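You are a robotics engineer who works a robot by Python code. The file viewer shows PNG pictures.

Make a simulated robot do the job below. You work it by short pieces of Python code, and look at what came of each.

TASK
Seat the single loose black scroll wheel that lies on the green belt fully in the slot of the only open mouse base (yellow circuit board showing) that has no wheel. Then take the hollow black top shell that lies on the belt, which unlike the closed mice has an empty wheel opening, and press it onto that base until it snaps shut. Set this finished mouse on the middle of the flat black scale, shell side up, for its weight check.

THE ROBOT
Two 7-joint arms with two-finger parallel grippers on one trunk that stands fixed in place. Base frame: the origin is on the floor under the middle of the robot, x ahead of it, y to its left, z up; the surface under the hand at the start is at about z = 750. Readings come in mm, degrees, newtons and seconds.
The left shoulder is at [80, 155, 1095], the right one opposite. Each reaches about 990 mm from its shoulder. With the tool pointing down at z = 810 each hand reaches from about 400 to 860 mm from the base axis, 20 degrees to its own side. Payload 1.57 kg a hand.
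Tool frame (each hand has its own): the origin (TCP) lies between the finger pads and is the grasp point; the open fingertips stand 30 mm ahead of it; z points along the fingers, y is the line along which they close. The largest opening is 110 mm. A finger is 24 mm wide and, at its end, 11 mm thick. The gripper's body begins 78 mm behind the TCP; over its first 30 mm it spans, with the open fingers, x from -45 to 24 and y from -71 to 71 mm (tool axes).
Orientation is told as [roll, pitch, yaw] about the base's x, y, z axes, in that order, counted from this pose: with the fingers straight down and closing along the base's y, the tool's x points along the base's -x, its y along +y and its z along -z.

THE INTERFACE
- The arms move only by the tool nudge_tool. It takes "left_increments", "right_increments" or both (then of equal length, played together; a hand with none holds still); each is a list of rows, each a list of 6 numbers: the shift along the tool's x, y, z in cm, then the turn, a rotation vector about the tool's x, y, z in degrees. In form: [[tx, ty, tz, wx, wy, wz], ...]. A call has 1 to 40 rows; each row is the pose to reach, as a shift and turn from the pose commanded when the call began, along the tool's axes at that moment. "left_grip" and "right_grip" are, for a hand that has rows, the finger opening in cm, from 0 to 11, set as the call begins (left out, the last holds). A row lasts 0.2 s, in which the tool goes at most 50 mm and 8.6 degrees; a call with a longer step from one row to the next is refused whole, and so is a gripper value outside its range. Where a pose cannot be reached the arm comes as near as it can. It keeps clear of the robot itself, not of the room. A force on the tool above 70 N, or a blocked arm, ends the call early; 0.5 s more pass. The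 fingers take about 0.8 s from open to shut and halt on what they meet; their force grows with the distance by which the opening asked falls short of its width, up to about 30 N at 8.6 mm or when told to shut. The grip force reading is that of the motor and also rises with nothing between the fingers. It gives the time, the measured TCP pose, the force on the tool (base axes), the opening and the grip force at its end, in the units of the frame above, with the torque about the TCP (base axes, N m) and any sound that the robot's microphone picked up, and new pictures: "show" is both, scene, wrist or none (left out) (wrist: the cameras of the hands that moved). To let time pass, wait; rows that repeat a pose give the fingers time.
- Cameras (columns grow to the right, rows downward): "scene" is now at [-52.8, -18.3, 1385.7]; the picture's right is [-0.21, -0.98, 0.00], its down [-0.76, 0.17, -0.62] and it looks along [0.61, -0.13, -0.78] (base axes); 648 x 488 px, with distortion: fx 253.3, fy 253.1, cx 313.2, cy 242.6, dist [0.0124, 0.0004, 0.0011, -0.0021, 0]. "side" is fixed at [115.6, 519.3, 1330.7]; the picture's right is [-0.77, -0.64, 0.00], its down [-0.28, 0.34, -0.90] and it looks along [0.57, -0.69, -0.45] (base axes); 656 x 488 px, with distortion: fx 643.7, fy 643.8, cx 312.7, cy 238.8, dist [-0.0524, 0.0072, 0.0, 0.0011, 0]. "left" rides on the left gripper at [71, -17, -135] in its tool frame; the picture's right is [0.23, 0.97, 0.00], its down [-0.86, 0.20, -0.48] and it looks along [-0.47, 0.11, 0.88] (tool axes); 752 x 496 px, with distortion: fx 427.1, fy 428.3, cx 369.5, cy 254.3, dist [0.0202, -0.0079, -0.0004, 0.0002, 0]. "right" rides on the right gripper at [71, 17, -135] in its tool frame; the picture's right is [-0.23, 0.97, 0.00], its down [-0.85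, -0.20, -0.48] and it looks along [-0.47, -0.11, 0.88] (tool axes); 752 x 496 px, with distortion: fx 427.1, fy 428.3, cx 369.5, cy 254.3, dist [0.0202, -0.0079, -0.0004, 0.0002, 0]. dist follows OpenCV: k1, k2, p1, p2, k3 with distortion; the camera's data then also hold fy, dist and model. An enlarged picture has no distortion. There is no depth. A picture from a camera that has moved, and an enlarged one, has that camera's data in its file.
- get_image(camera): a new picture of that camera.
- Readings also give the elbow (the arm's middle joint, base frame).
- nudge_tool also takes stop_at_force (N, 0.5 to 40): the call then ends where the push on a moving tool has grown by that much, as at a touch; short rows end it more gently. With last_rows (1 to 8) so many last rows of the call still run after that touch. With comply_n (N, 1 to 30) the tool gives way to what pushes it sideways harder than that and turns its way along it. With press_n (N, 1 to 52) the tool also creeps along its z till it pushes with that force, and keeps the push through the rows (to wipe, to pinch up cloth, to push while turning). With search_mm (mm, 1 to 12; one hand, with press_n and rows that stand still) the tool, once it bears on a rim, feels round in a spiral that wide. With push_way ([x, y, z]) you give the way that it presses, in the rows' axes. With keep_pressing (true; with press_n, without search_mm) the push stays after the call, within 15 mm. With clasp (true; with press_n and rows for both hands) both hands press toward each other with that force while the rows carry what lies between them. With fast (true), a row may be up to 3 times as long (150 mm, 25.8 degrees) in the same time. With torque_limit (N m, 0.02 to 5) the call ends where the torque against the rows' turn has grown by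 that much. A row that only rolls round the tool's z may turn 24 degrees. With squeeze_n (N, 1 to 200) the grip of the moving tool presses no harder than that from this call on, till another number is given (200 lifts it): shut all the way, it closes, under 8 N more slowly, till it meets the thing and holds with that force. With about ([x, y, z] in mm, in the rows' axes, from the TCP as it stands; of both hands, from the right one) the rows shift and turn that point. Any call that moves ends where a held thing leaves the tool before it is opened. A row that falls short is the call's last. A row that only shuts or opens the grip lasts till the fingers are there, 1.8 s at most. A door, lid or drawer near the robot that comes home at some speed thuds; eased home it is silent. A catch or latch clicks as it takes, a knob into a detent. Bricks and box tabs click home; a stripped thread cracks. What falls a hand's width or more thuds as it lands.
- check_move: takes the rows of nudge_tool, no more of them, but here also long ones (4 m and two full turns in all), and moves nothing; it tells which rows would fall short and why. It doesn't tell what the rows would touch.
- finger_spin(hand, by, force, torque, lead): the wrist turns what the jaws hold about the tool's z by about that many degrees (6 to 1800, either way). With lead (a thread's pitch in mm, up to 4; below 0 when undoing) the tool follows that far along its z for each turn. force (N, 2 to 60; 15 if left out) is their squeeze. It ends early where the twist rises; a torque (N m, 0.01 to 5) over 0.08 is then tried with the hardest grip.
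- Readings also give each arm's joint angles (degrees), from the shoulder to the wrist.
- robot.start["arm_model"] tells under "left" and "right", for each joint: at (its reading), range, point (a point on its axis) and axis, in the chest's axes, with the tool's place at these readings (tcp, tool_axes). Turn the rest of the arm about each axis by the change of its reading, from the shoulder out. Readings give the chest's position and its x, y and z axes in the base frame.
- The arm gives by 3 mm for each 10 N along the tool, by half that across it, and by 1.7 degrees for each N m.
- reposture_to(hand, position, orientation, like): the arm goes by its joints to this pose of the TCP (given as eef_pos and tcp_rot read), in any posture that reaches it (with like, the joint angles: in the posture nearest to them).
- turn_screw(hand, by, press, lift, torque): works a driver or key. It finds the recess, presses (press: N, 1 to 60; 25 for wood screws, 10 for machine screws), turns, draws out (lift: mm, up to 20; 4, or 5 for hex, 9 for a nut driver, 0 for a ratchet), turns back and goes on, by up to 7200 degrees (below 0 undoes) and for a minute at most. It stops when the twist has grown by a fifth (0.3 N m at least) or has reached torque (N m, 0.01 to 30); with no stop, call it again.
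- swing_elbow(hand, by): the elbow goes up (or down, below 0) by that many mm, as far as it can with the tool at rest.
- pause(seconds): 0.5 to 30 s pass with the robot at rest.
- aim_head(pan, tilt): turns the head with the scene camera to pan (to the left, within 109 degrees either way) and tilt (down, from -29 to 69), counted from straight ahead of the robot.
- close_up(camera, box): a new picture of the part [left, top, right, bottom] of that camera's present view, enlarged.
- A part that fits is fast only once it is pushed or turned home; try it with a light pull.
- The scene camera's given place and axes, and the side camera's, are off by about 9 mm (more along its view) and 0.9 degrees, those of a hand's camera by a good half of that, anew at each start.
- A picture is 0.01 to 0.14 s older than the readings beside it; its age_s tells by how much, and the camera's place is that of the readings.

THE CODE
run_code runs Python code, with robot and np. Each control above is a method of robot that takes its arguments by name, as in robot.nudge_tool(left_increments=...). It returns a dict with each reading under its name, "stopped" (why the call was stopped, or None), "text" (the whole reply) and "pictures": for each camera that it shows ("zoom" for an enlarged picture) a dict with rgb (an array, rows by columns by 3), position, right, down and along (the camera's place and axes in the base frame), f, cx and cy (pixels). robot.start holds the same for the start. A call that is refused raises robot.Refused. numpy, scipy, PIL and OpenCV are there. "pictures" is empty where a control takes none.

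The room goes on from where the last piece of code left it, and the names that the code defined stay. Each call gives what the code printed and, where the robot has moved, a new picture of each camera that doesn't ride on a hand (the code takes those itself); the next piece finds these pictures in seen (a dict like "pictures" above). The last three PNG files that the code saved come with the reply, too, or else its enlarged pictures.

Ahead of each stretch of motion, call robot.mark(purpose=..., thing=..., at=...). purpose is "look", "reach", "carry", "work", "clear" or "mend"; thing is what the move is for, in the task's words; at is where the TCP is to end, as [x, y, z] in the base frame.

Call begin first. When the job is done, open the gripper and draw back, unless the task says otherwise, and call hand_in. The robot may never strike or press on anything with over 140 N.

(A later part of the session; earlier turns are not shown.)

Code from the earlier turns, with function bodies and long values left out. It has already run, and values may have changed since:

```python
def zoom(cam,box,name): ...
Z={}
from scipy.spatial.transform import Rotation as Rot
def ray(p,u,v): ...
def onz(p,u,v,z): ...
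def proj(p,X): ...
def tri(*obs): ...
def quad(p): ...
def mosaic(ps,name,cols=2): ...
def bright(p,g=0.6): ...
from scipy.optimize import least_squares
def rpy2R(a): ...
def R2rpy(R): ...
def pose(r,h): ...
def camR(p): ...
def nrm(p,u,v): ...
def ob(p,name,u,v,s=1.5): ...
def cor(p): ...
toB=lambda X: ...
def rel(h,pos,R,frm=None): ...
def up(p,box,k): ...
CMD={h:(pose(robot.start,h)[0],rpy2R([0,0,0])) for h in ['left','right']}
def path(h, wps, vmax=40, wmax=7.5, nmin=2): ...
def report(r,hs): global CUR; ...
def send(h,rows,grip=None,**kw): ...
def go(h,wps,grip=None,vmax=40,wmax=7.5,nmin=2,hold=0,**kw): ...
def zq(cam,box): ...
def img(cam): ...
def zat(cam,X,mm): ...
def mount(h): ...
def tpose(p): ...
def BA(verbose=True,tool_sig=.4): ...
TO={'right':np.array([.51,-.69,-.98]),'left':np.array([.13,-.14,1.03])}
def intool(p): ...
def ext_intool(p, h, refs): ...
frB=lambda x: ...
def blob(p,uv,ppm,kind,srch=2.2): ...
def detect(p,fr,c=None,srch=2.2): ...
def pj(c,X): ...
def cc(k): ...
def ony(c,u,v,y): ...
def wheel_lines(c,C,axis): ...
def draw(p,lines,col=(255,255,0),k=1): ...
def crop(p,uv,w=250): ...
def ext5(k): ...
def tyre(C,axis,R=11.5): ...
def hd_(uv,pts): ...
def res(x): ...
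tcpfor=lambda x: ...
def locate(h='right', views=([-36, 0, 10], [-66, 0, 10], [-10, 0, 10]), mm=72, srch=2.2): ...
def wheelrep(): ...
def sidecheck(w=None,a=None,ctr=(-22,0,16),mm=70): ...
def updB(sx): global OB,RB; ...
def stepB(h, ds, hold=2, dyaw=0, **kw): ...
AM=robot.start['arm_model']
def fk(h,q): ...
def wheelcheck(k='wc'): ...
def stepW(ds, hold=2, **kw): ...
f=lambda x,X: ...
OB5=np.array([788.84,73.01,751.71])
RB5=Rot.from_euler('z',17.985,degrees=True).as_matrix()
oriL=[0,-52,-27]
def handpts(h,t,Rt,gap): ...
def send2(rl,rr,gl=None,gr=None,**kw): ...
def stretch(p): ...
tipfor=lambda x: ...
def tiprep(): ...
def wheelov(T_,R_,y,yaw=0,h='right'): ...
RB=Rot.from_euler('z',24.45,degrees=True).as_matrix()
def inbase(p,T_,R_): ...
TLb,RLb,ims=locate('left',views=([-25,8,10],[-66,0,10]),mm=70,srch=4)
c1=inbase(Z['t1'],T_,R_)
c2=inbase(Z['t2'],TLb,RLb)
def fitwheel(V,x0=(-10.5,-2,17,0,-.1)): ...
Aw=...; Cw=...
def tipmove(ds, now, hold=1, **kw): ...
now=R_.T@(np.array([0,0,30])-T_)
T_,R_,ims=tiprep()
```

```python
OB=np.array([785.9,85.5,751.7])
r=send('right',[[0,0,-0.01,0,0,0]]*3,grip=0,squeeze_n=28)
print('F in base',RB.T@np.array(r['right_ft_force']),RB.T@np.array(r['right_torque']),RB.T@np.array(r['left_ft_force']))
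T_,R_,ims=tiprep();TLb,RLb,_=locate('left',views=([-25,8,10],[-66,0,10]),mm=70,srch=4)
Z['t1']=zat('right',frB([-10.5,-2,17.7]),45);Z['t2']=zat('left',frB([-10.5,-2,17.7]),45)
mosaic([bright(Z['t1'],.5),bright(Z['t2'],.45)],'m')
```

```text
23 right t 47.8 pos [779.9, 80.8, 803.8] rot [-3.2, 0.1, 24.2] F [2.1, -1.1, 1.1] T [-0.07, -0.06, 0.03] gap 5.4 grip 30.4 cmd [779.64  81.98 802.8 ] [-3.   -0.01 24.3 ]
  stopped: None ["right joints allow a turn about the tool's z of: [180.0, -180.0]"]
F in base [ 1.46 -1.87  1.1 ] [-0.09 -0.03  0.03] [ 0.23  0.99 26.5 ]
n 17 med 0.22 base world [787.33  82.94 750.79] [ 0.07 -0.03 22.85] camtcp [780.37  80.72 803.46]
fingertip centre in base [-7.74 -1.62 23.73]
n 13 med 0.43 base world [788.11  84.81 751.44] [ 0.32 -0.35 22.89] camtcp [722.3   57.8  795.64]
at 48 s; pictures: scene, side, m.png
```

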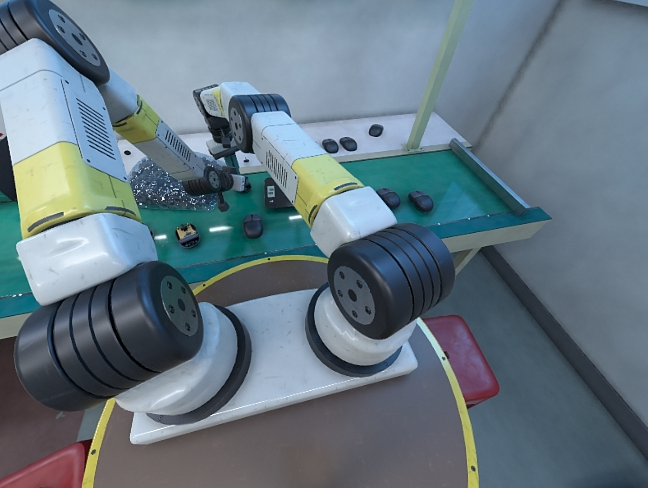

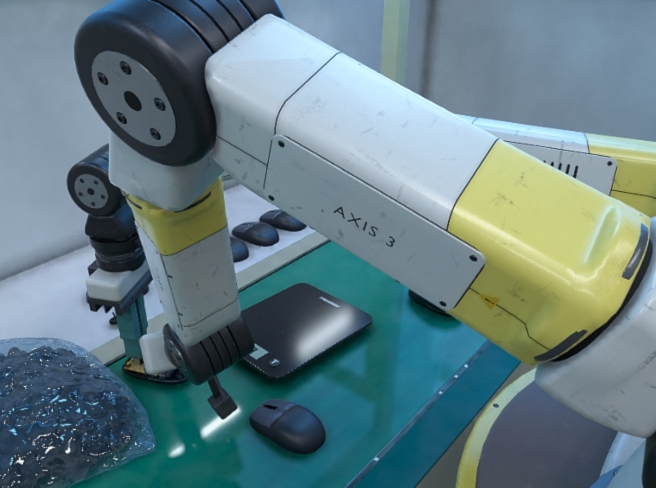

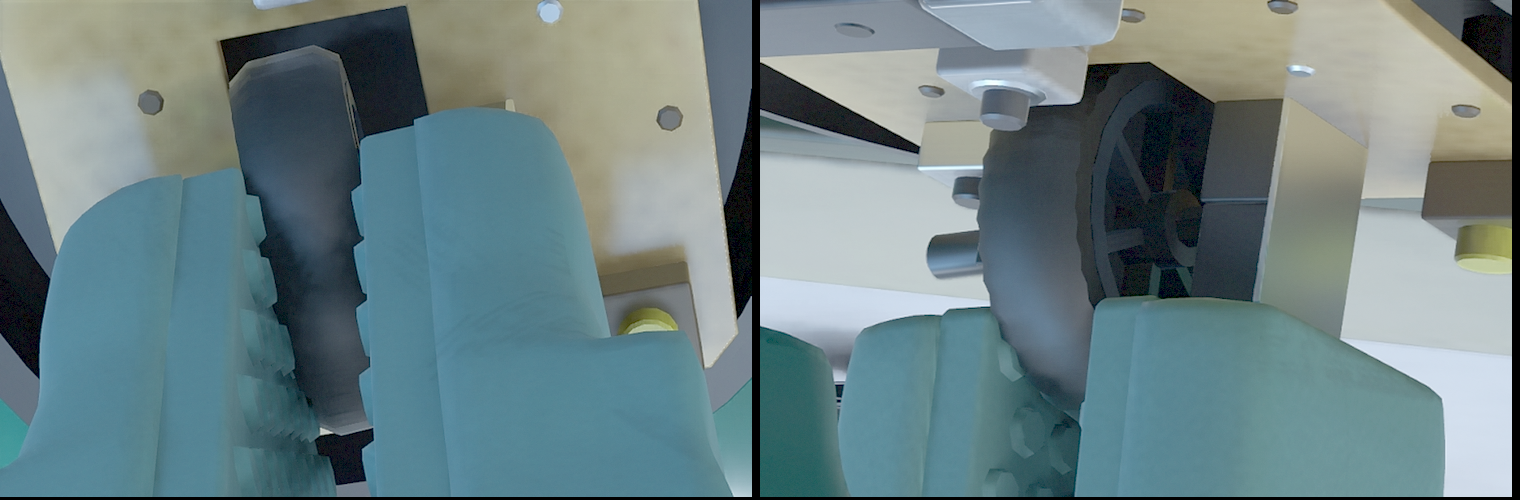

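```python
OB=np.array([787.2,83.4,751.7]);RB=Rot.from_euler('z',22.85,degrees=True).as_matrix()
c1=inbase(Z['t1'],T_,R_);c2=inbase(Z['t2'],TLb,RLb)
Cw,Aw=fitwheel([(c1,[(229,85),(246,62),(314,44),(339,57),(353,100),(360,135),(234,130),(240,165),(342,435),(320,422),(368,429)],None),
 (c2,[(228,150),(219,210),(222,260),(238,320),(262,365),(290,393)],(174,257))],(-10.8,-2,17,0,-.05))
WT=T_+R_@Cw;WA=R_@Aw;WA=WA/WA[1];print(WT,np.degrees(WA))
mosaic([draw(Z['t1'],wheel_lines(c1,Cw,Aw)),draw(Z['t2'],wheel_lines(c2,Cw,Aw))],'m')
```

```text
centre [-11.11  -2.41  16.75] yaw,tilt [-1.78 -5.84] hex tip [-11.34   4.95  15.99] long tip [-10.7  -15.79  18.11] 5.561166363037362
[ 3.38 -0.31 37.02] [ 0.27 57.3   2.61]
at 48 s; pictures: m.png
```

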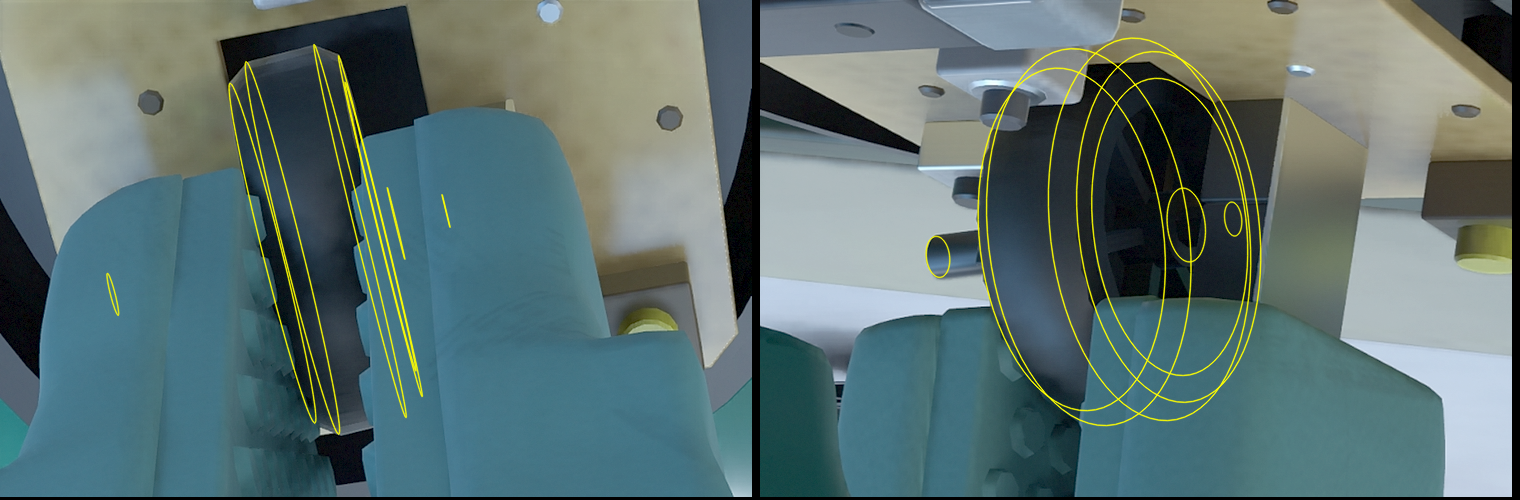

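```python
r=stepW([[.3,-.6,.2,1.2,-.3],[.6,-1.1,.5,2.6,-.7],[.9,-1.2,.8,4,-1.0],[1.0,-1.0,1.0,5.3,-1.3]],hold=1)
print('F in base',RB.T@np.array(r['right_ft_force']),RB.T@np.array(r['right_torque']),RB.T@np.array(r['left_ft_force']))
def both():
    global T_,R_,TLb,RLb,c1,c2
    T_,R_,ims=tiprep();TLb,RLb,_=locate('left',views=([-25,8,10],[-66,0,10]),mm=70,srch=4)
    Z['t1']=zat('right',frB([-10.5,-2,17.7]),45);Z['t2']=zat('left',frB([-10.5,-2,17.7]),45)
    c1=inbase(Z['t1'],T_,R_);c2=inbase(Z['t2'],TLb,RLb);w=R_.T@(WT-T_);a=R_.T@WA
    print('wheel',w,'hex tip',w+7.4*a,'at fork',w+a*(-9.2-w[1]))
    f=lambda c:[wheel_lines(c,w,a)[i] for i in (1,2,5,7)]
    mosaic([draw(Z['t1'],f(c1)),draw(Z['t2'],f(c2))],'m');return w
w=both()
```

```text
24 right t 48.8 pos [782.1, 78.9, 803.5] rot [2.2, 0.1, 23.1] F [-0.2, -0.1, 2.5] T [-0.01, 0.0, 0.01] gap 5.4 grip 30.1 cmd [782.32  78.23 803.86] [ 2.3  -0.08 23.  ]
  stopped: None ["right joints allow a turn about the tool's z of: [180.0, -170.0]"]
F in base [-0.22 -0.01  2.5 ] [-0.01  0.    0.01] [-0.3 -0.2 25.7]
n 16 med 0.18 base world [786.81  83.62 750.82] [ 0.06 -0.02 22.83] camtcp [782.2   78.25 804.1 ]
fingertip centre in base [-6.84 -2.63 24.26]
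n 11 med 0.41 base world [788.03  84.81 751.41] [ 0.28 -0.29 22.91] camtcp [722.2   57.78 795.66]
wheel [-10.22  -2.67  17.24] hex tip [-10.29   4.74  17.2 ] at fork [-10.17  -9.21  17.27]
at 49 s; pictures: scene, side, m.png
```

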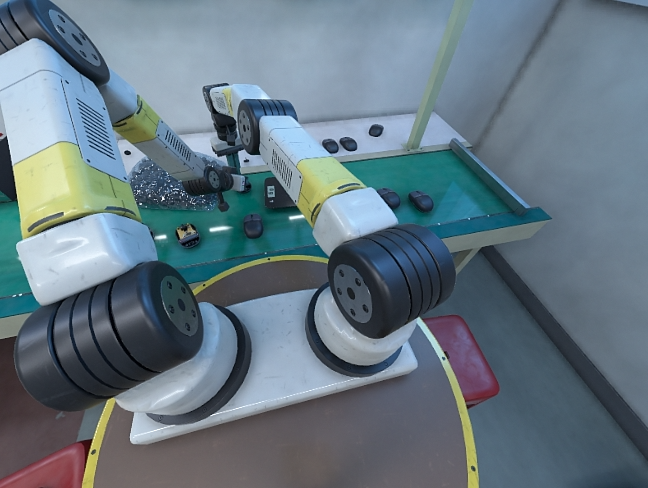

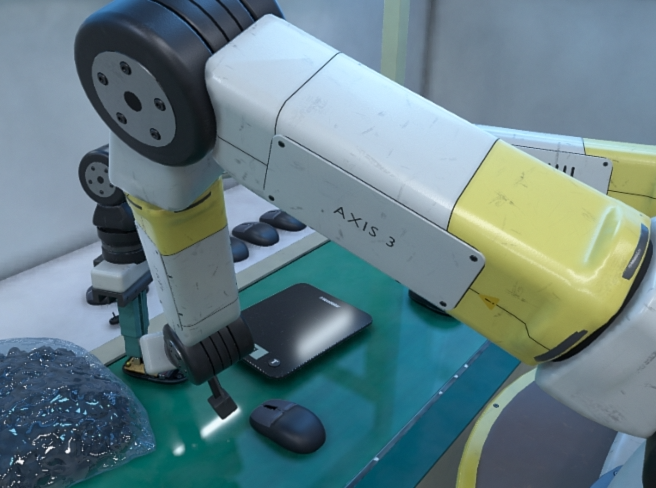

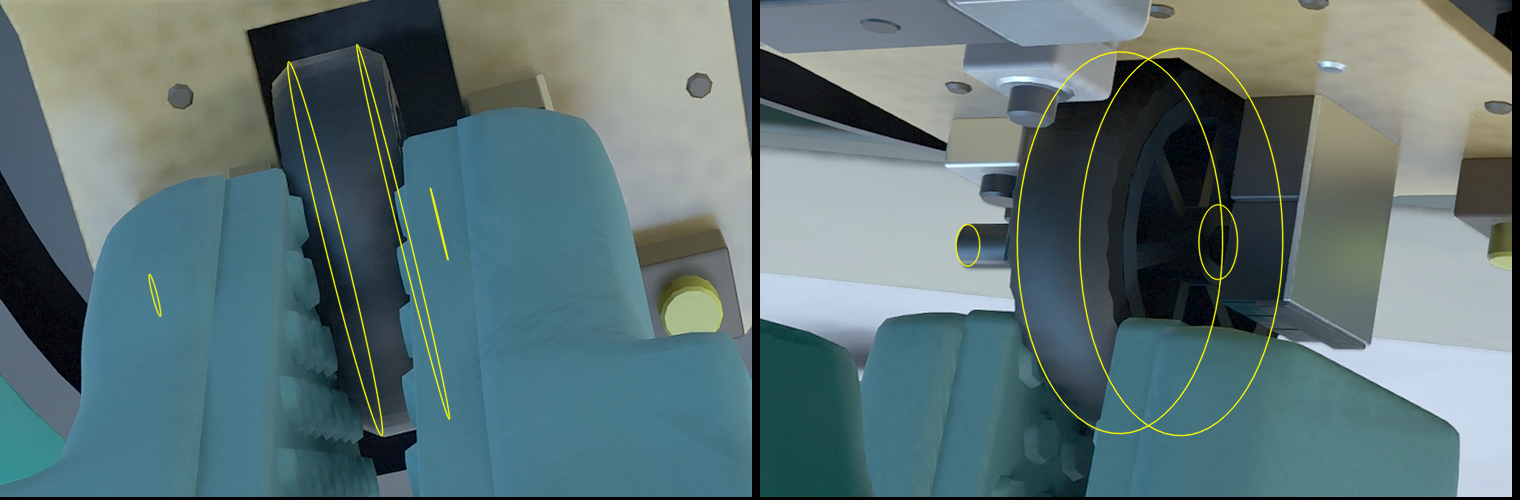

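```python
WT=WT+0.38*np.array([.37,.1,-.92])
def stepBoth(dl,dr,hold=2,**kw):
    pl,Rl=CMD['left'];p0,Rr=CMD['right'];c0=p0+Rr@WT;rr=[]
    for d in dr:
        Rn=Rot.from_rotvec(RB@np.array([d[3],0,d[4]]),degrees=True).as_matrix()@Rr
        rr.append(rel('right',c0+RB@np.array(d[:3],float)-Rn@WT,Rn))
    rl=[rel('left',pl+RB@np.array(d,float),Rl) for d in dl]
    r=send2(rl+[rl[-1]]*hold,rr+[rr[-1]]*hold,**kw)
    print('F in base',RB.T@np.array(r['right_ft_force']),RB.T@np.array(r['right_torque']),RB.T@np.array(r['left_ft_force']));return r
robot.mark(purpose='work',thing='push the scroll wheel home in the slot, base held down',at=(CMD['right'][0]+RB@np.array([0,3,.5])).tolist())
r=stepBoth([[0,-.4,-1.5],[0,-.9,-3],[0,-1.6,-4.5],[0,-2.4,-6]],[[0,.5,.2,0,.1],[0,1.1,.4,0,.2],[0,1.8,.5,.1,.3],[0,2.5,.5,.2,.4]])
w=both()
```

```text
25 left t 50.1 pos [724.0, 54.0, 793.6] rot [0.9, -54.3, -27.6] F [-1.0, 0.3, 36.6] T [-0.23, -0.55, 0.02] gap 0.1 grip 23.6 cmd [720.74  53.89 775.91] [  0. -52. -27.]
25 right t 50.1 pos [780.5, 79.0, 804.7] rot [2.0, -0.1, 23.3] F [2.0, -1.4, 2.1] T [-0.07, -0.07, 0.02] gap 5.4 grip 29.8 cmd [781.4   80.44 804.35] [ 2.5  -0.08 23.39]
  stopped: None ["left joints allow a turn about the tool's z of: [130.0, -320.0]", "right joints allow a turn about the tool's z of: [180.0, -170.0]"]
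F in base [ 1.3  -2.07  2.1 ] [-0.09 -0.04  0.02] [-0.81  0.66 36.6 ]
n 15 med 0.22 base world [786.26  83.78 750.83] [ 0.1  -0.03 23.14] camtcp [780.62  79.09 804.01]
fingertip centre in base [-7.48 -1.72 24.16]
n 11 med 0.52 base world [788.36  85.22 750.84] [ 0.57 -0.21 23.16] camtcp [724.6   54.79 794.87]
wheel [-11.    -1.77  17.48] hex tip [-11.04   5.64  17.39] at fork [-10.95  -9.21  17.56]
at 50 s; pictures: scene, side, m.png
```

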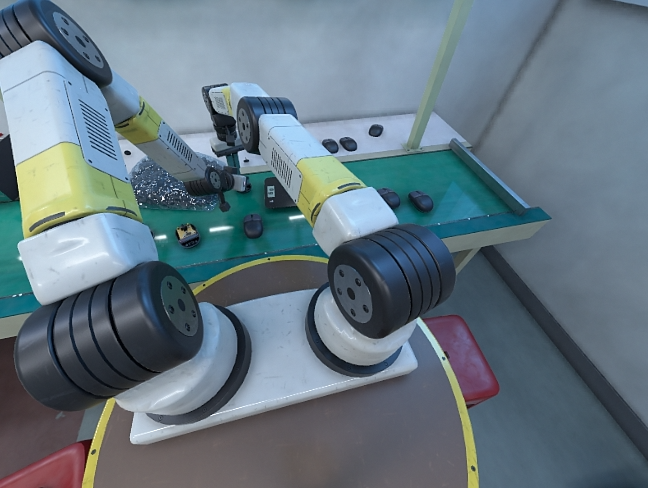

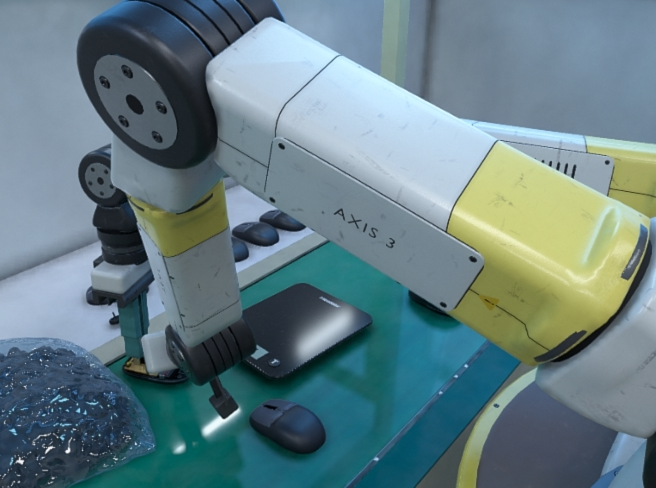

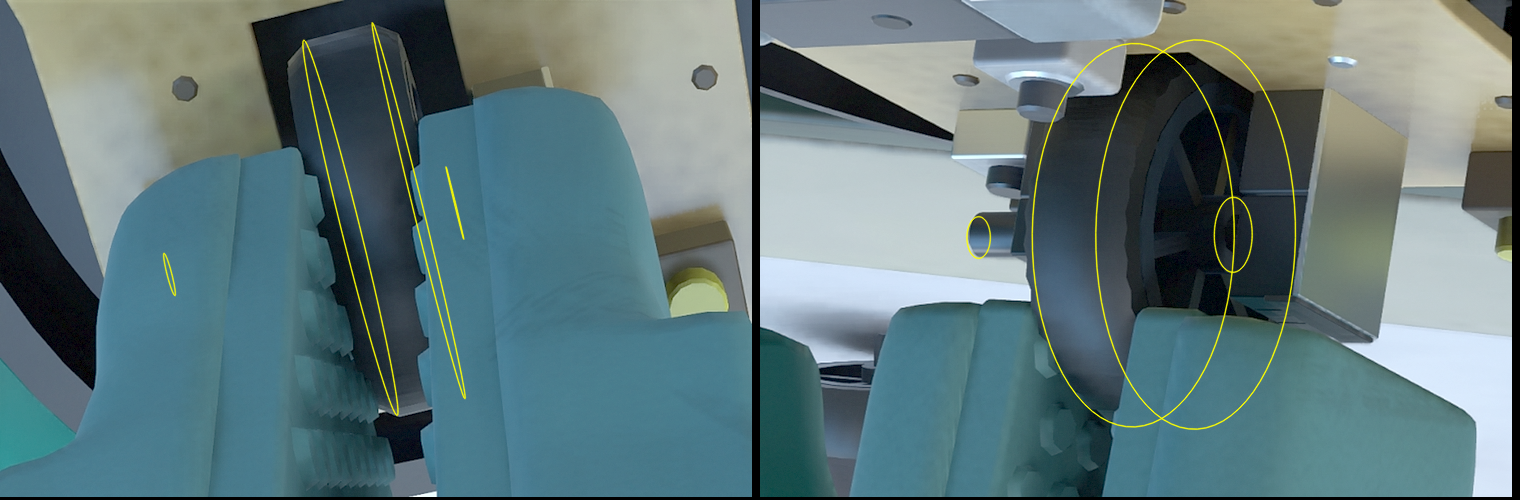

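```python
r=stepBoth([[0,0,0],[0,-.5,0],[0,-2,0],[0,-4,0],[0,-5,0],[0,-5,0],[0,-5,0],[0,-5,0]],
 [[.5,.3,.4,.2,0],[.8,1,.7,.5,.1],[.8,4,.7,1.1,.5],[.8,7,.7,1.6,1],[.8,8.5,.7,1.8,1.3],[.8,8.5,.7,1.8,1.3],[.8,6,.7,1.3,1.3],[.8,4.5,.7,.8,1.3]],hold=1)
w=both()
```

```text
26 left t 52.5 pos [726.5, 48.5, 792.9] rot [0.8, -54.2, -27.5] F [0.6, 0.8, 34.0] T [-0.22, -0.54, -0.01] gap 0.1 grip 23.8 cmd [722.68  49.28 775.91] [  0. -52. -27.]
26 right t 52.5 pos [779.0, 83.6, 803.3] rot [3.2, 0.5, 24.8] F [-3.8, -3.4, 2.0] T [-0.13, 0.11, 0.04] gap 5.4 grip 29.9 cmd [780.59  84.51 805.03] [ 3.3  -0.1  24.69]
  stopped: None ["left joints allow a turn about the tool's z of: [130.0, -320.0]", "right joints allow a turn about the tool's z of: [180.0, -170.0]"]
F in base [-4.82 -1.66  2.  ] [-0.08  0.15  0.04] [ 0.86  0.5  34.  ]
n 0 med 0.0 base world [787.2  83.4 751.7] [ 0.    0.   22.85] camtcp [778.89  83.05 806.28]
fingertip centre in base [-8.57  3.85 25.58]
n 11 med 0.43 base world [785.01  88.4  750.49] [ 1.23 -0.3  26.76] camtcp [726.55  48.55 794.08]
wheel [-12.15   3.85  18.93] hex tip [-12.42  11.25  19.02] at fork [-11.67  -9.2   18.77]
at 52 s; pictures: scene, side, m.png
```

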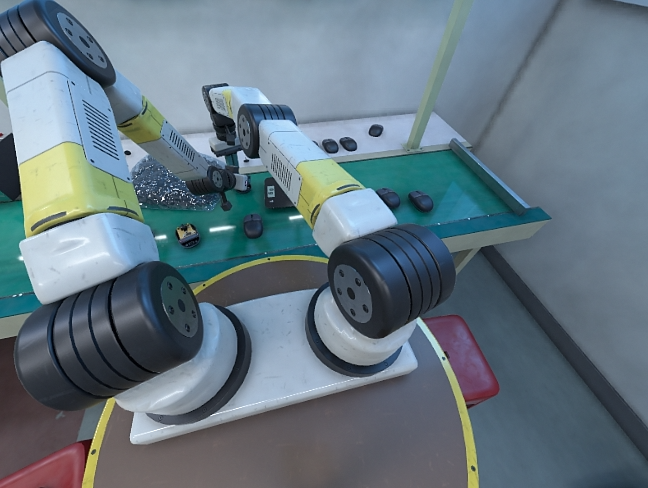

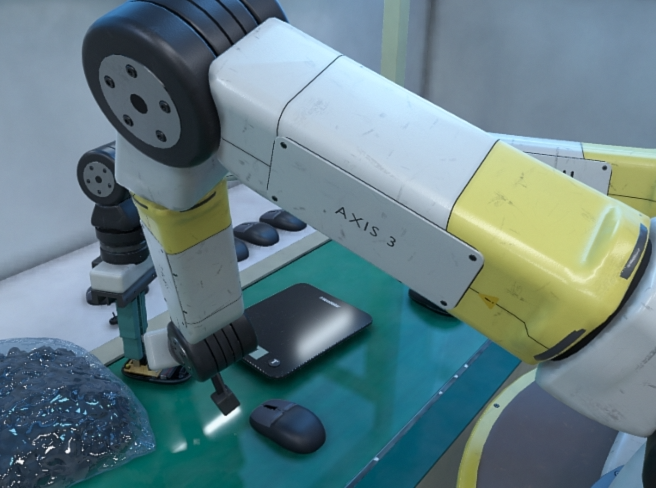

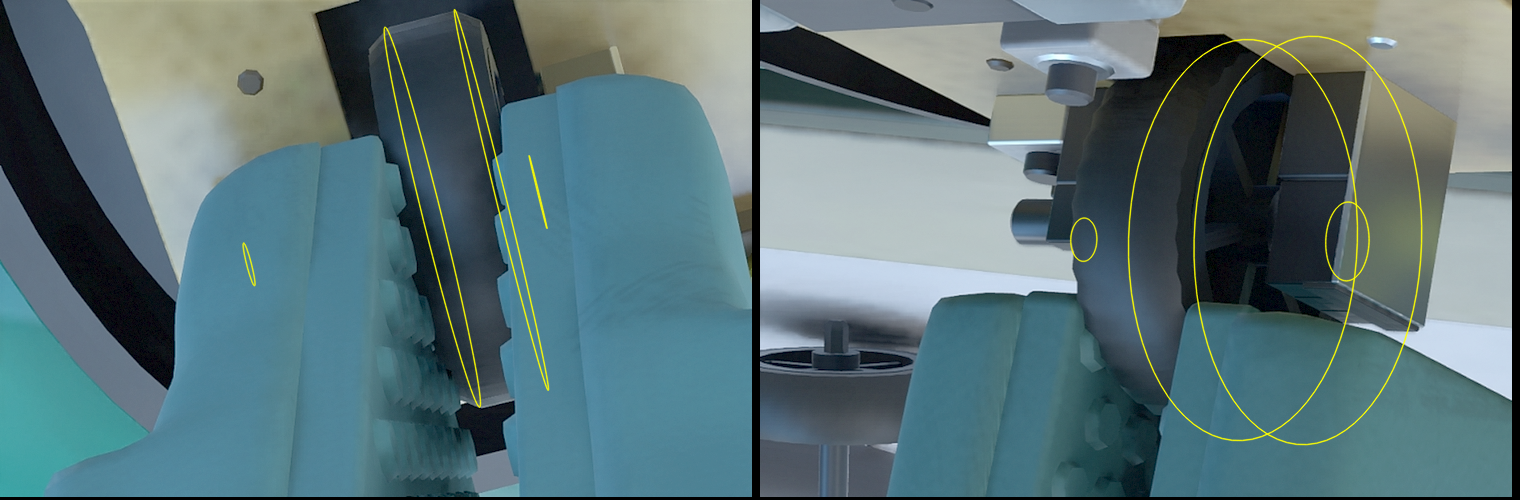

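```python
OB=np.array([783.6,87.8,751.7]);RB=Rot.from_euler('z',26.7,degrees=True).as_matrix()
w=both()
mosaic([img('right'),img('left'),bright(zat('left',frB([-55,-10,17]),90)),bright(zat('side',frB([-40,0,10]),130))],'m2')
```

```text
n 16 med 0.16 base world [783.41  88.47 752.95] [ 1.22 -0.02 26.81] camtcp [778.89  83.05 806.28]
fingertip centre in base [-7.18 -1.28 24.37]
n 12 med 0.3 base world [785.03  88.4  750.48] [ 1.26 -0.31 26.76] camtcp [726.55  48.55 794.08]
wheel [-10.75  -1.18  17.71] hex tip [-10.51   6.22  17.65] at fork [-11.01  -9.2   17.79]
at 52 s; pictures: m.png, m2.png
```

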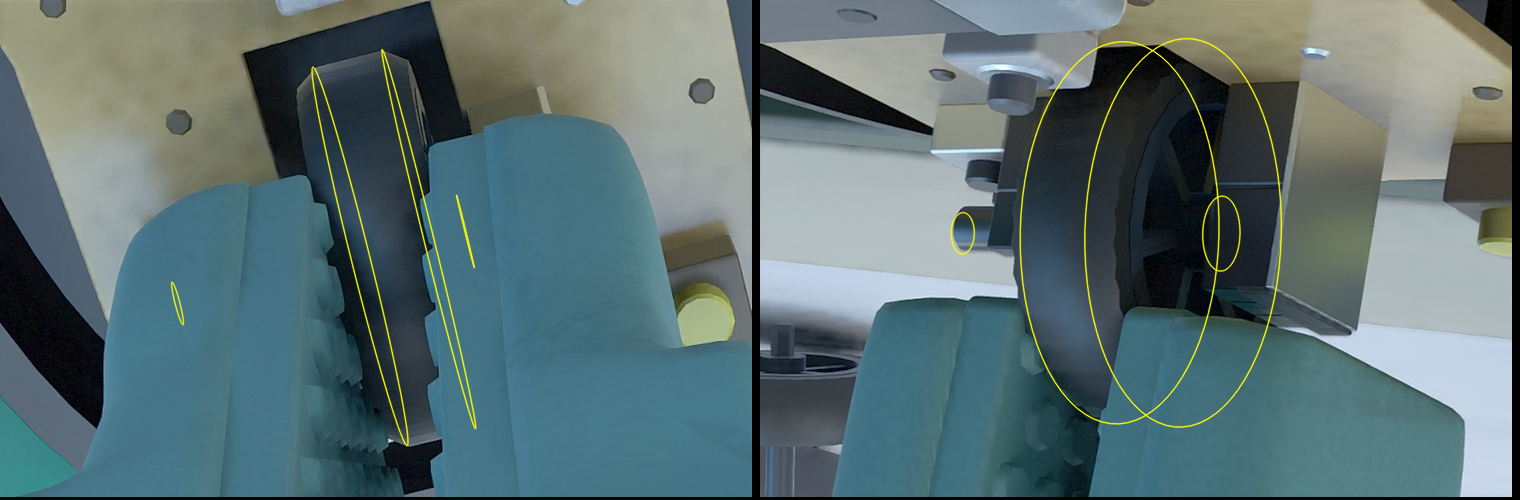

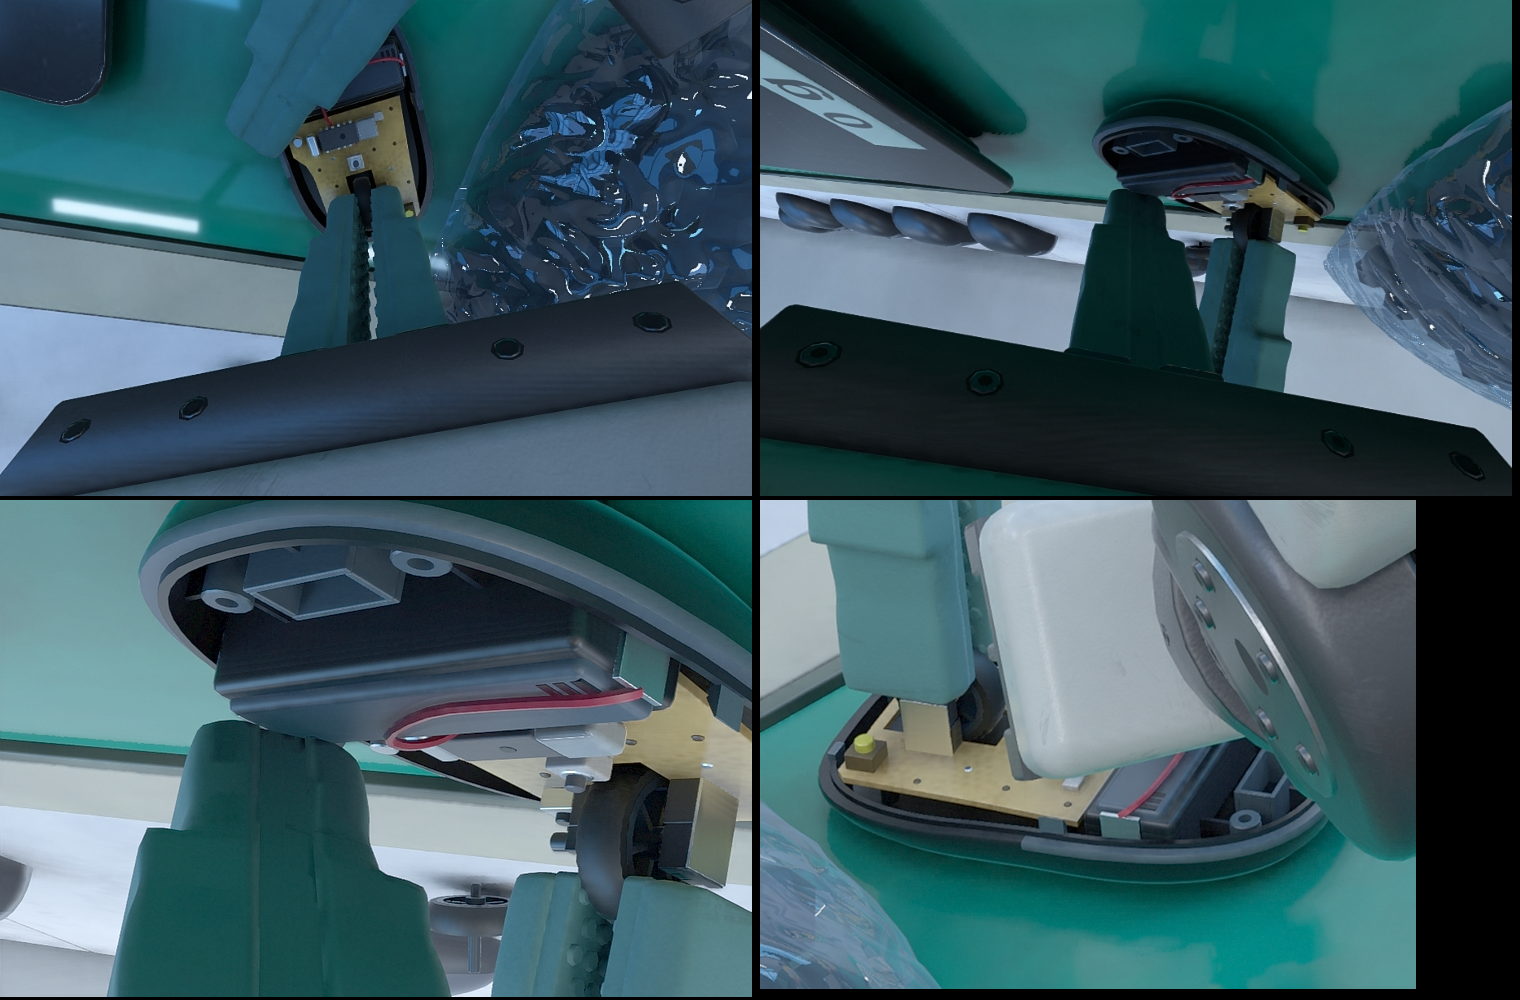

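```python
r=stepBoth([[0,1,3],[0,3,6],[0,5,9],[0,7,11],[0,8,12]],
 [[-.5,.1,0,-.2,.4],[-1,.3,0,-.4,.8],[-1.5,.5,0,-.6,1.2],[-1.8,.7,0,-.8,1.6],[-1.8,.8,0,-.8,1.9]],hold=2)
w=both()
```

```text
27 left t 54.0 pos [719.5, 56.9, 794.5] rot [0.3, -52.5, -27.1] F [0.6, -0.6, 10.1] T [-0.09, -0.15, 0.03] gap 0.1 grip 23.7 cmd [719.09  56.43 787.91] [  0. -52. -27.]
27 right t 54.0 pos [778.1, 84.8, 805.2] rot [2.3, -0.1, 26.7] F [0.7, -2.1, -0.2] T [-0.08, -0.04, 0.01] gap 5.4 grip 30.0 cmd [778.39  85.   805.06] [ 2.5  -0.11 26.6 ]
  stopped: None ["left joints allow a turn about the tool's z of: [130.0, -320.0]", "right joints allow a turn about the tool's z of: [180.0, -170.0]"]
F in base [-0.32 -2.19 -0.2 ] [-0.09  0.    0.01] [ 0.27 -0.81 10.1 ]
n 16 med 0.11 base world [781.56  88.86 751.1 ] [ 0.01  0.02 27.79] camtcp [776.52  84.17 804.51]
fingertip centre in base [-7.17 -1.34 24.39]
n 11 med 0.34 base world [783.43  88.87 751.01] [ 0.15 -0.13 27.82] camtcp [719.57  55.12 796.02]
wheel [-10.69  -1.29  17.71] hex tip [-10.6    6.12  17.66] at fork [-10.79  -9.21  17.76]
at 54 s; pictures: scene, side, m.png
```

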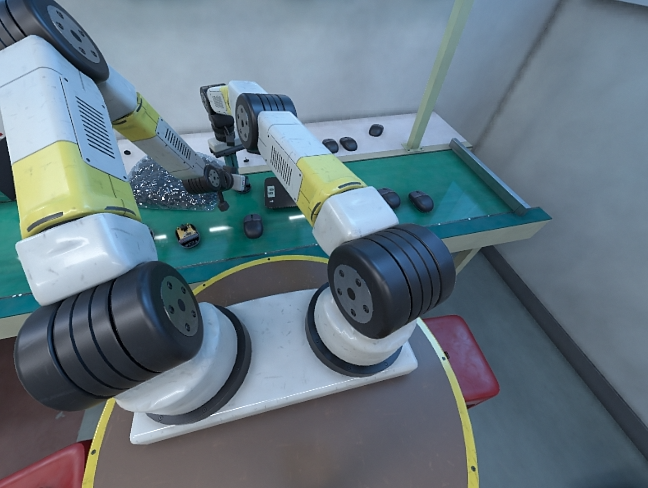

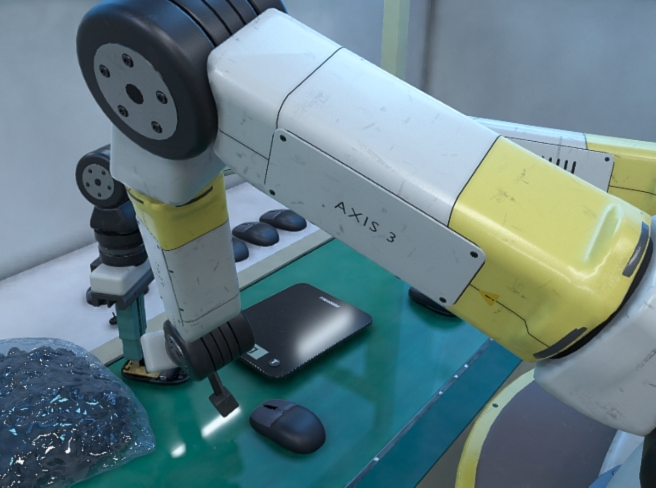

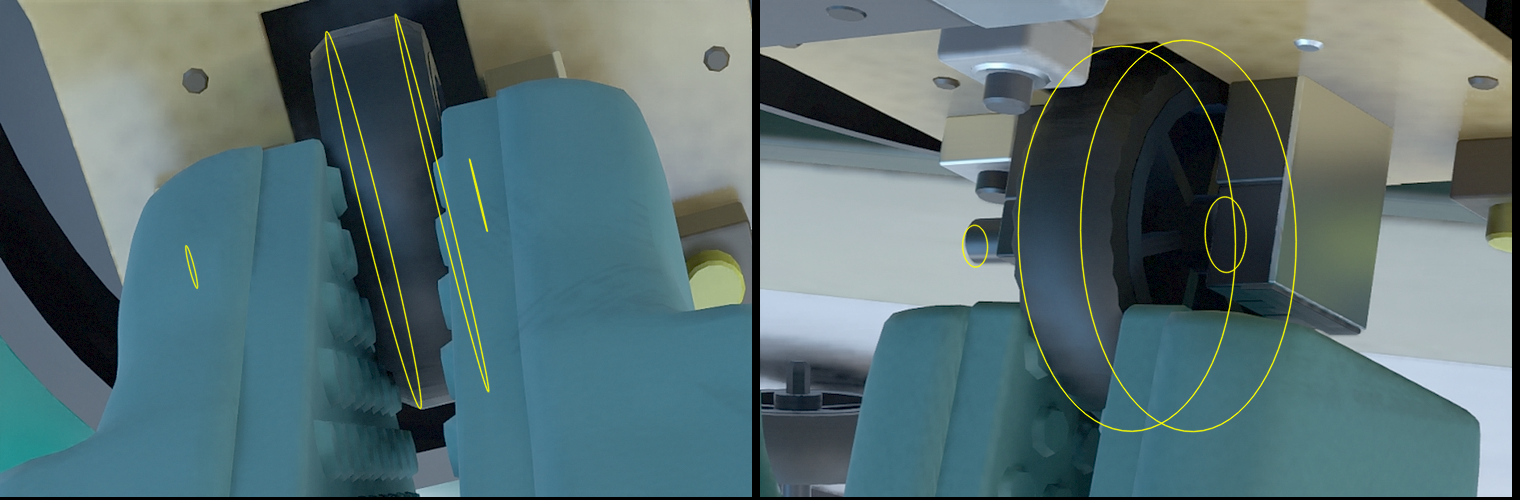

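```python
OB=np.array([782.0,88.8,751.7]);RB=Rot.from_euler('z',27.8,degrees=True).as_matrix()
robot.mark(purpose='work',thing='regrip to squeeze the scroll wheel axle home into the encoder',at=(CMD['right'][0]+RB@np.array([-7,0,-7.5])).tolist())
r=stepW([[0,.1,0,0,0],[0,.2,0,0,0]],hold=1,grip=3.3,squeeze_n=5)
def both2(y=-1.3):
    global T_,R_,TLb,RLb,c1,c2
    T_,R_,ims=tiprep();TLb,RLb,_=locate('left',views=([-25,8,10],[-66,0,10]),mm=70,srch=4)
    Z['t1']=zat('right',frB([-10.5,-2,17.7]),45);Z['t2']=zat('left',frB([-10.5,-2,17.7]),55)
    c1=inbase(Z['t1'],T_,R_);c2=inbase(Z['t2'],TLb,RLb);w=np.array([-10.55,y,17.65]);a=np.array([0,1.,0])
    f=lambda c:[wheel_lines(c,w,a)[i] for i in (1,2,5,7)]
    mosaic([draw(Z['t1'],f(c1)),draw(Z['t2'],f(c2))],'m')
both2()
```

```text
28 right t 56.0 pos [776.3, 85.3, 804.6] rot [2.3, 0.0, 26.7] F [0.2, -0.1, -1.0] T [0.01, -0.02, 0.01] gap 33.3 grip 0.0 cmd [778.29  85.18 805.06] [ 2.5  -0.11 26.6 ]
  stopped: None ["right joints allow a turn about the tool's z of: [180.0, -170.0]"]
n 14 med 0.1 base world [782.99  89.1  751.71] [ 0.    0.01 28.25] camtcp [777.64  84.15 805.85]
fingertip centre in base [-7.55 -1.32 25.12]
n 10 med 0.29 base world [783.1   89.42 750.97] [ 0.14 -0.11 28.34] camtcp [719.66  55.17 796.  ]
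at 56 s; pictures: scene, side, m.png
```

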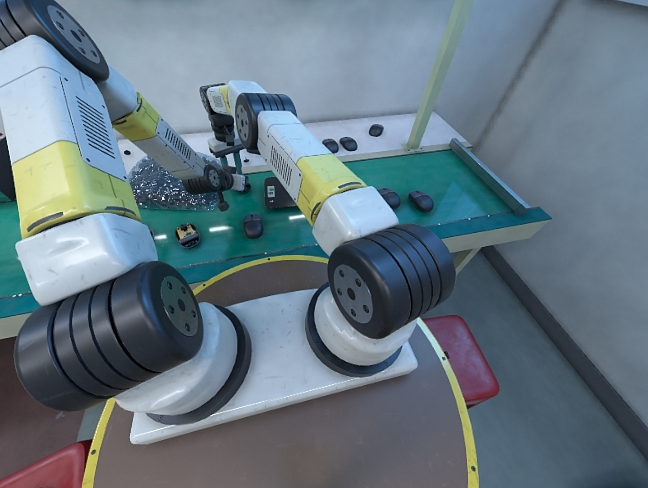

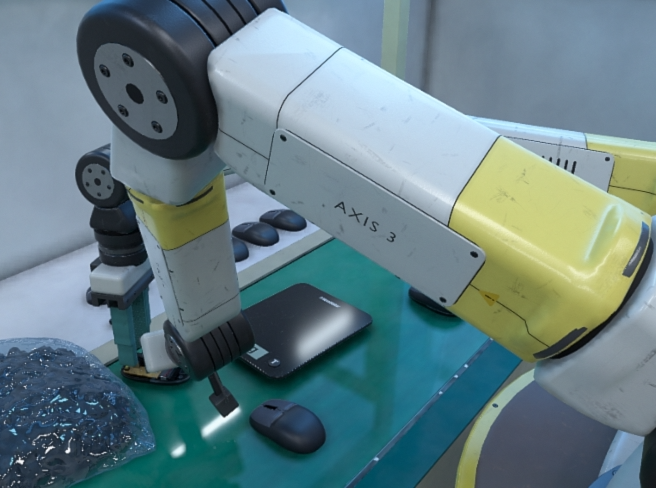

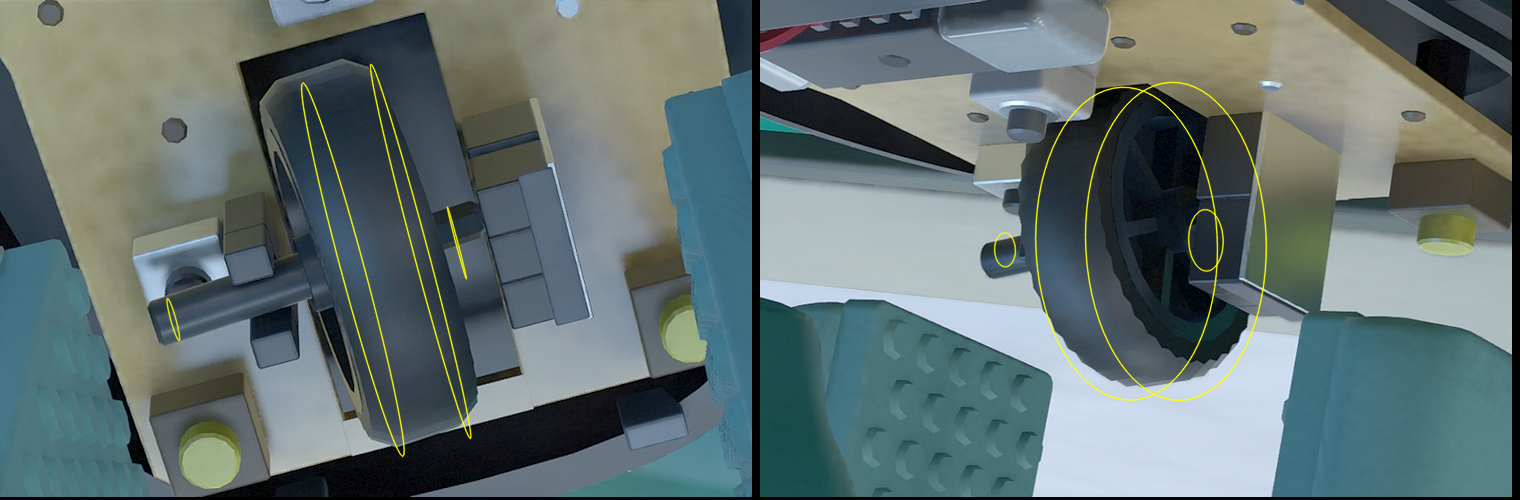

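```python
OB=np.array([782.5,89.2,751.7]);RB=Rot.from_euler('z',28.3,degrees=True).as_matrix()
# outline of the base rim from the earlier top view
c=cc('b5');toB5=lambda X:RB5.T@(X-OB5)
for uv in [(232,300),(235,230),(243,160),(258,90),(545,110),(540,60),(530,215),(505,290),(470,380),(237,380),(262,432),(310,447),(400,440)]: print(uv,toB5(onz(c,*uv,OB5[2]+8.5))[:2])
cornerL=np.array([11.5,0,30.])
print('left corner now',RLb.T@(cornerL-TLb))
def lpose(x,yaw,pitch=-50):
    R=rpy2R([0,pitch,yaw]);return frB(x)-R@(cornerL+TO['left'])+np.array([0.3,-.8,-3.2]),[0,pitch,yaw]
p0=CMD['left'][0]
wpsL=[(p0+[-2,1,17],oriL),lpose([-55,-3,33],0),lpose([-44,0,27],24),lpose([-42,0,14],28.3)]
rows=path('left',wpsL,vmax=20,wmax=7);print(len(rows))
ck=robot.check_move(left_increments=[[float(x) for x in r_] for r_ in rows]+[[float(x) for x in rel('left',lpose([-42,0,2],28.3)[0],rpy2R([0,-50,28.3]))]]);print(ck['text'],{k:v for k,v in ck.items() if k not in('text','pictures')})
print(r['left_joint angles'],r['left_elbow'],r['right_elbow'])
```

```text
(232, 300) [-29.1 -31.8]
(235, 230) [-45.15 -31.89]
(243, 160) [-60.09 -30.9 ]
(258, 90) [-73.99 -28.5 ]
(545, 110) [-63.24  32.47]
(540, 60) [-73.37  29.56]
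(530, 215) [-41.11  33.31]
(505, 290) [-24.35  30.68]
(470, 380) [-2.77 26.07]
(237, 380) [ -9.18 -29.68]
(262, 432) [  5.23 -22.88]
(310, 447) [ 10.7  -10.79]
(400, 440) [11.35 11.24]
left corner now [-62.12 -14.51  17.09]
14
every row is in reach {'stopped': None, 'every row is in reach': ''}
[10.8, 58.0, 11.5, 110.2, -20.8, -34.0, -17.5] [430.1, 240.7, 1263.1] [455.7, -41.1, 1126.9]
at 56 s; pictures: scene, side
```

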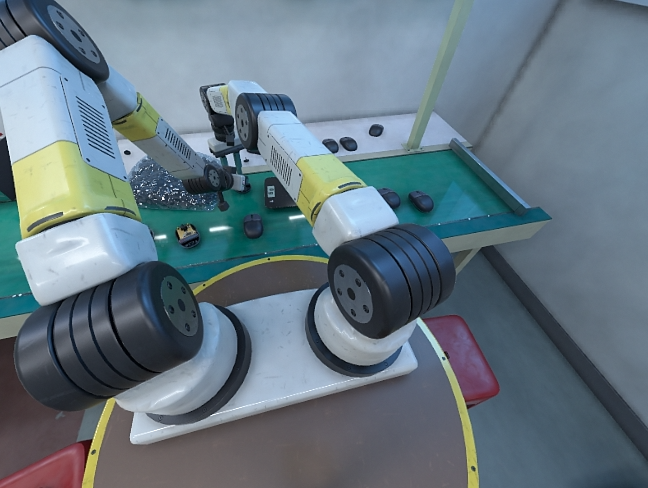

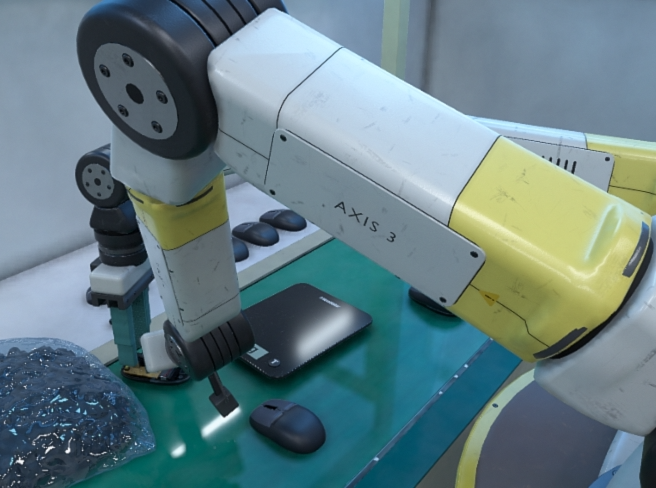

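```python
robot.mark(purpose='mend',thing='grip the open mouse base by its sides, to hold it against the push',at=lpose([-43,0,2],28.3)[0].tolist())
r=go('left',[(p0+[-2,1,15],oriL),lpose([-56,-2,30],10)],vmax=20,wmax=7)
print(r['left_elbow'],r['right_ft_force'])
```

```text
29 left t 58.5 pos [714.6, 59.0, 807.7] rot [-0.3, -49.8, 10.1] F [0.4, 0.3, -0.5] T [-0.01, 0.0, 0.0] gap 0.1 grip 23.9 cmd [718.37  57.4  807.35] [ -0. -50.  10.]
  stopped: None ["left joints allow a turn about the tool's z of: [0.0, -280.0]"]
[422.2, 111.6, 1291.9] [-1.2, 0.2, 0.4]
at 59 s; pictures: scene, side
```

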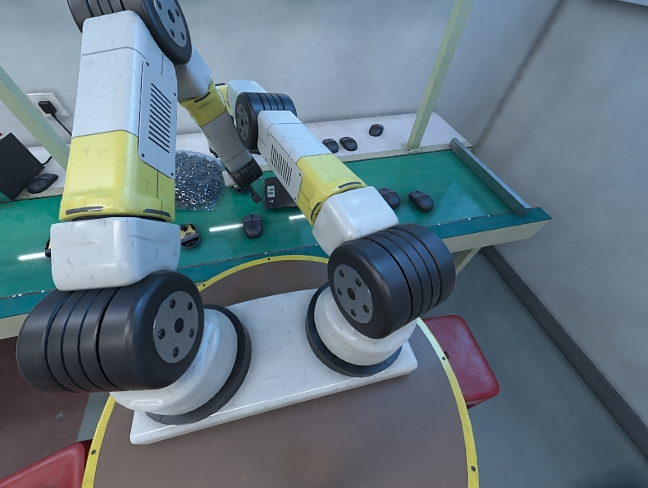

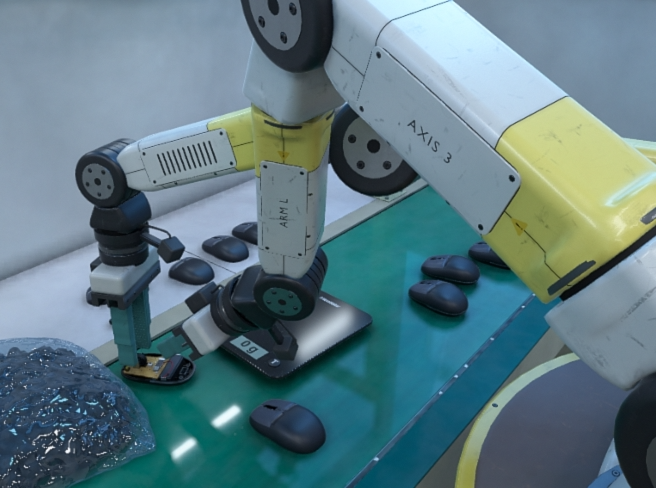

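```python
def links(h,r,q=None):
    m=AM[h];q=r[h+'_joint angles'] if q is None else q;pts=np.array(m['point'],float);axs=np.array(m['axis'],float);tcp=np.array(m['tcp'],float)
    for i in range(7):
        Rr=Rot.from_rotvec(axs[i]/np.linalg.norm(axs[i])*(q[i]-m['at'][i]),degrees=True).as_matrix();tcp=pts[i]+Rr@(tcp-pts[i])
        for j in range(i+1,7): pts[j]=pts[i]+Rr@(pts[j]-pts[i]);axs[j]=Rr@axs[j]
    return np.array(r['chest position'])+np.vstack([pts,tcp])@np.array(r['chest axes'])
def armdist(A,B):
    f=lambda P_:np.vstack([np.linspace(P_[i],P_[i+1],30) for i in range(2,6)])
    a,b=f(A),f(B);D=np.linalg.norm(a[:,None]-b[None],axis=2);i,j=np.unravel_index(D.argmin(),D.shape);return D.min().round(),a[i].round(),b[j].round()
A,B=links('left',r),links('right',r);print(A,B,armdist(A,B),r['left_joint angles'])
for yaw in (10,18,28.3):
    rows=path('left',[lpose([-46,0,24],yaw),lpose([-43,0,2],yaw)],vmax=10,wmax=6)
    print(yaw,robot.check_move(left_increments=[[float(x) for x in r_] for r_ in rows])['text'])
mosaic([zq('scene',[170,40,330,200]),zq('side',[100,80,420,400])],'m')
```

```text
[[  80.65  131.76  946.38]
 [  80.78  155.69 1094.47]
 [ 176.54  145.54 1162.06]
 [ 420.73  111.33 1288.81]
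 [ 480.45   79.91 1192.27]
 [ 529.26   27.77  966.88]
 [ 582.03   36.77  921.77]
 [ 712.43   58.98  810.27]] [[  80.68 -130.44  946.55]
 [  80.83 -154.27 1094.67]
 [ 192.43 -123.44 1115.34]
 [ 457.21  -41.95 1126.32]
 [ 569.38   -6.35 1126.44]
 [ 777.65   76.53 1050.83]
 [ 776.66   79.1   980.88]
 [ 774.47   85.48  808.  ]] (np.float64(87.0), array([ 501.,   58., 1099.]), array([ 527.,  -20., 1126.])) [-12.3, 56.4, 1.2, 111.1, 37.0, -42.1, -21.7]
10 every row is in reach
18 every row is in reach
28.3 every row is in reach
at 59 s; pictures: scene, side, m.png
```

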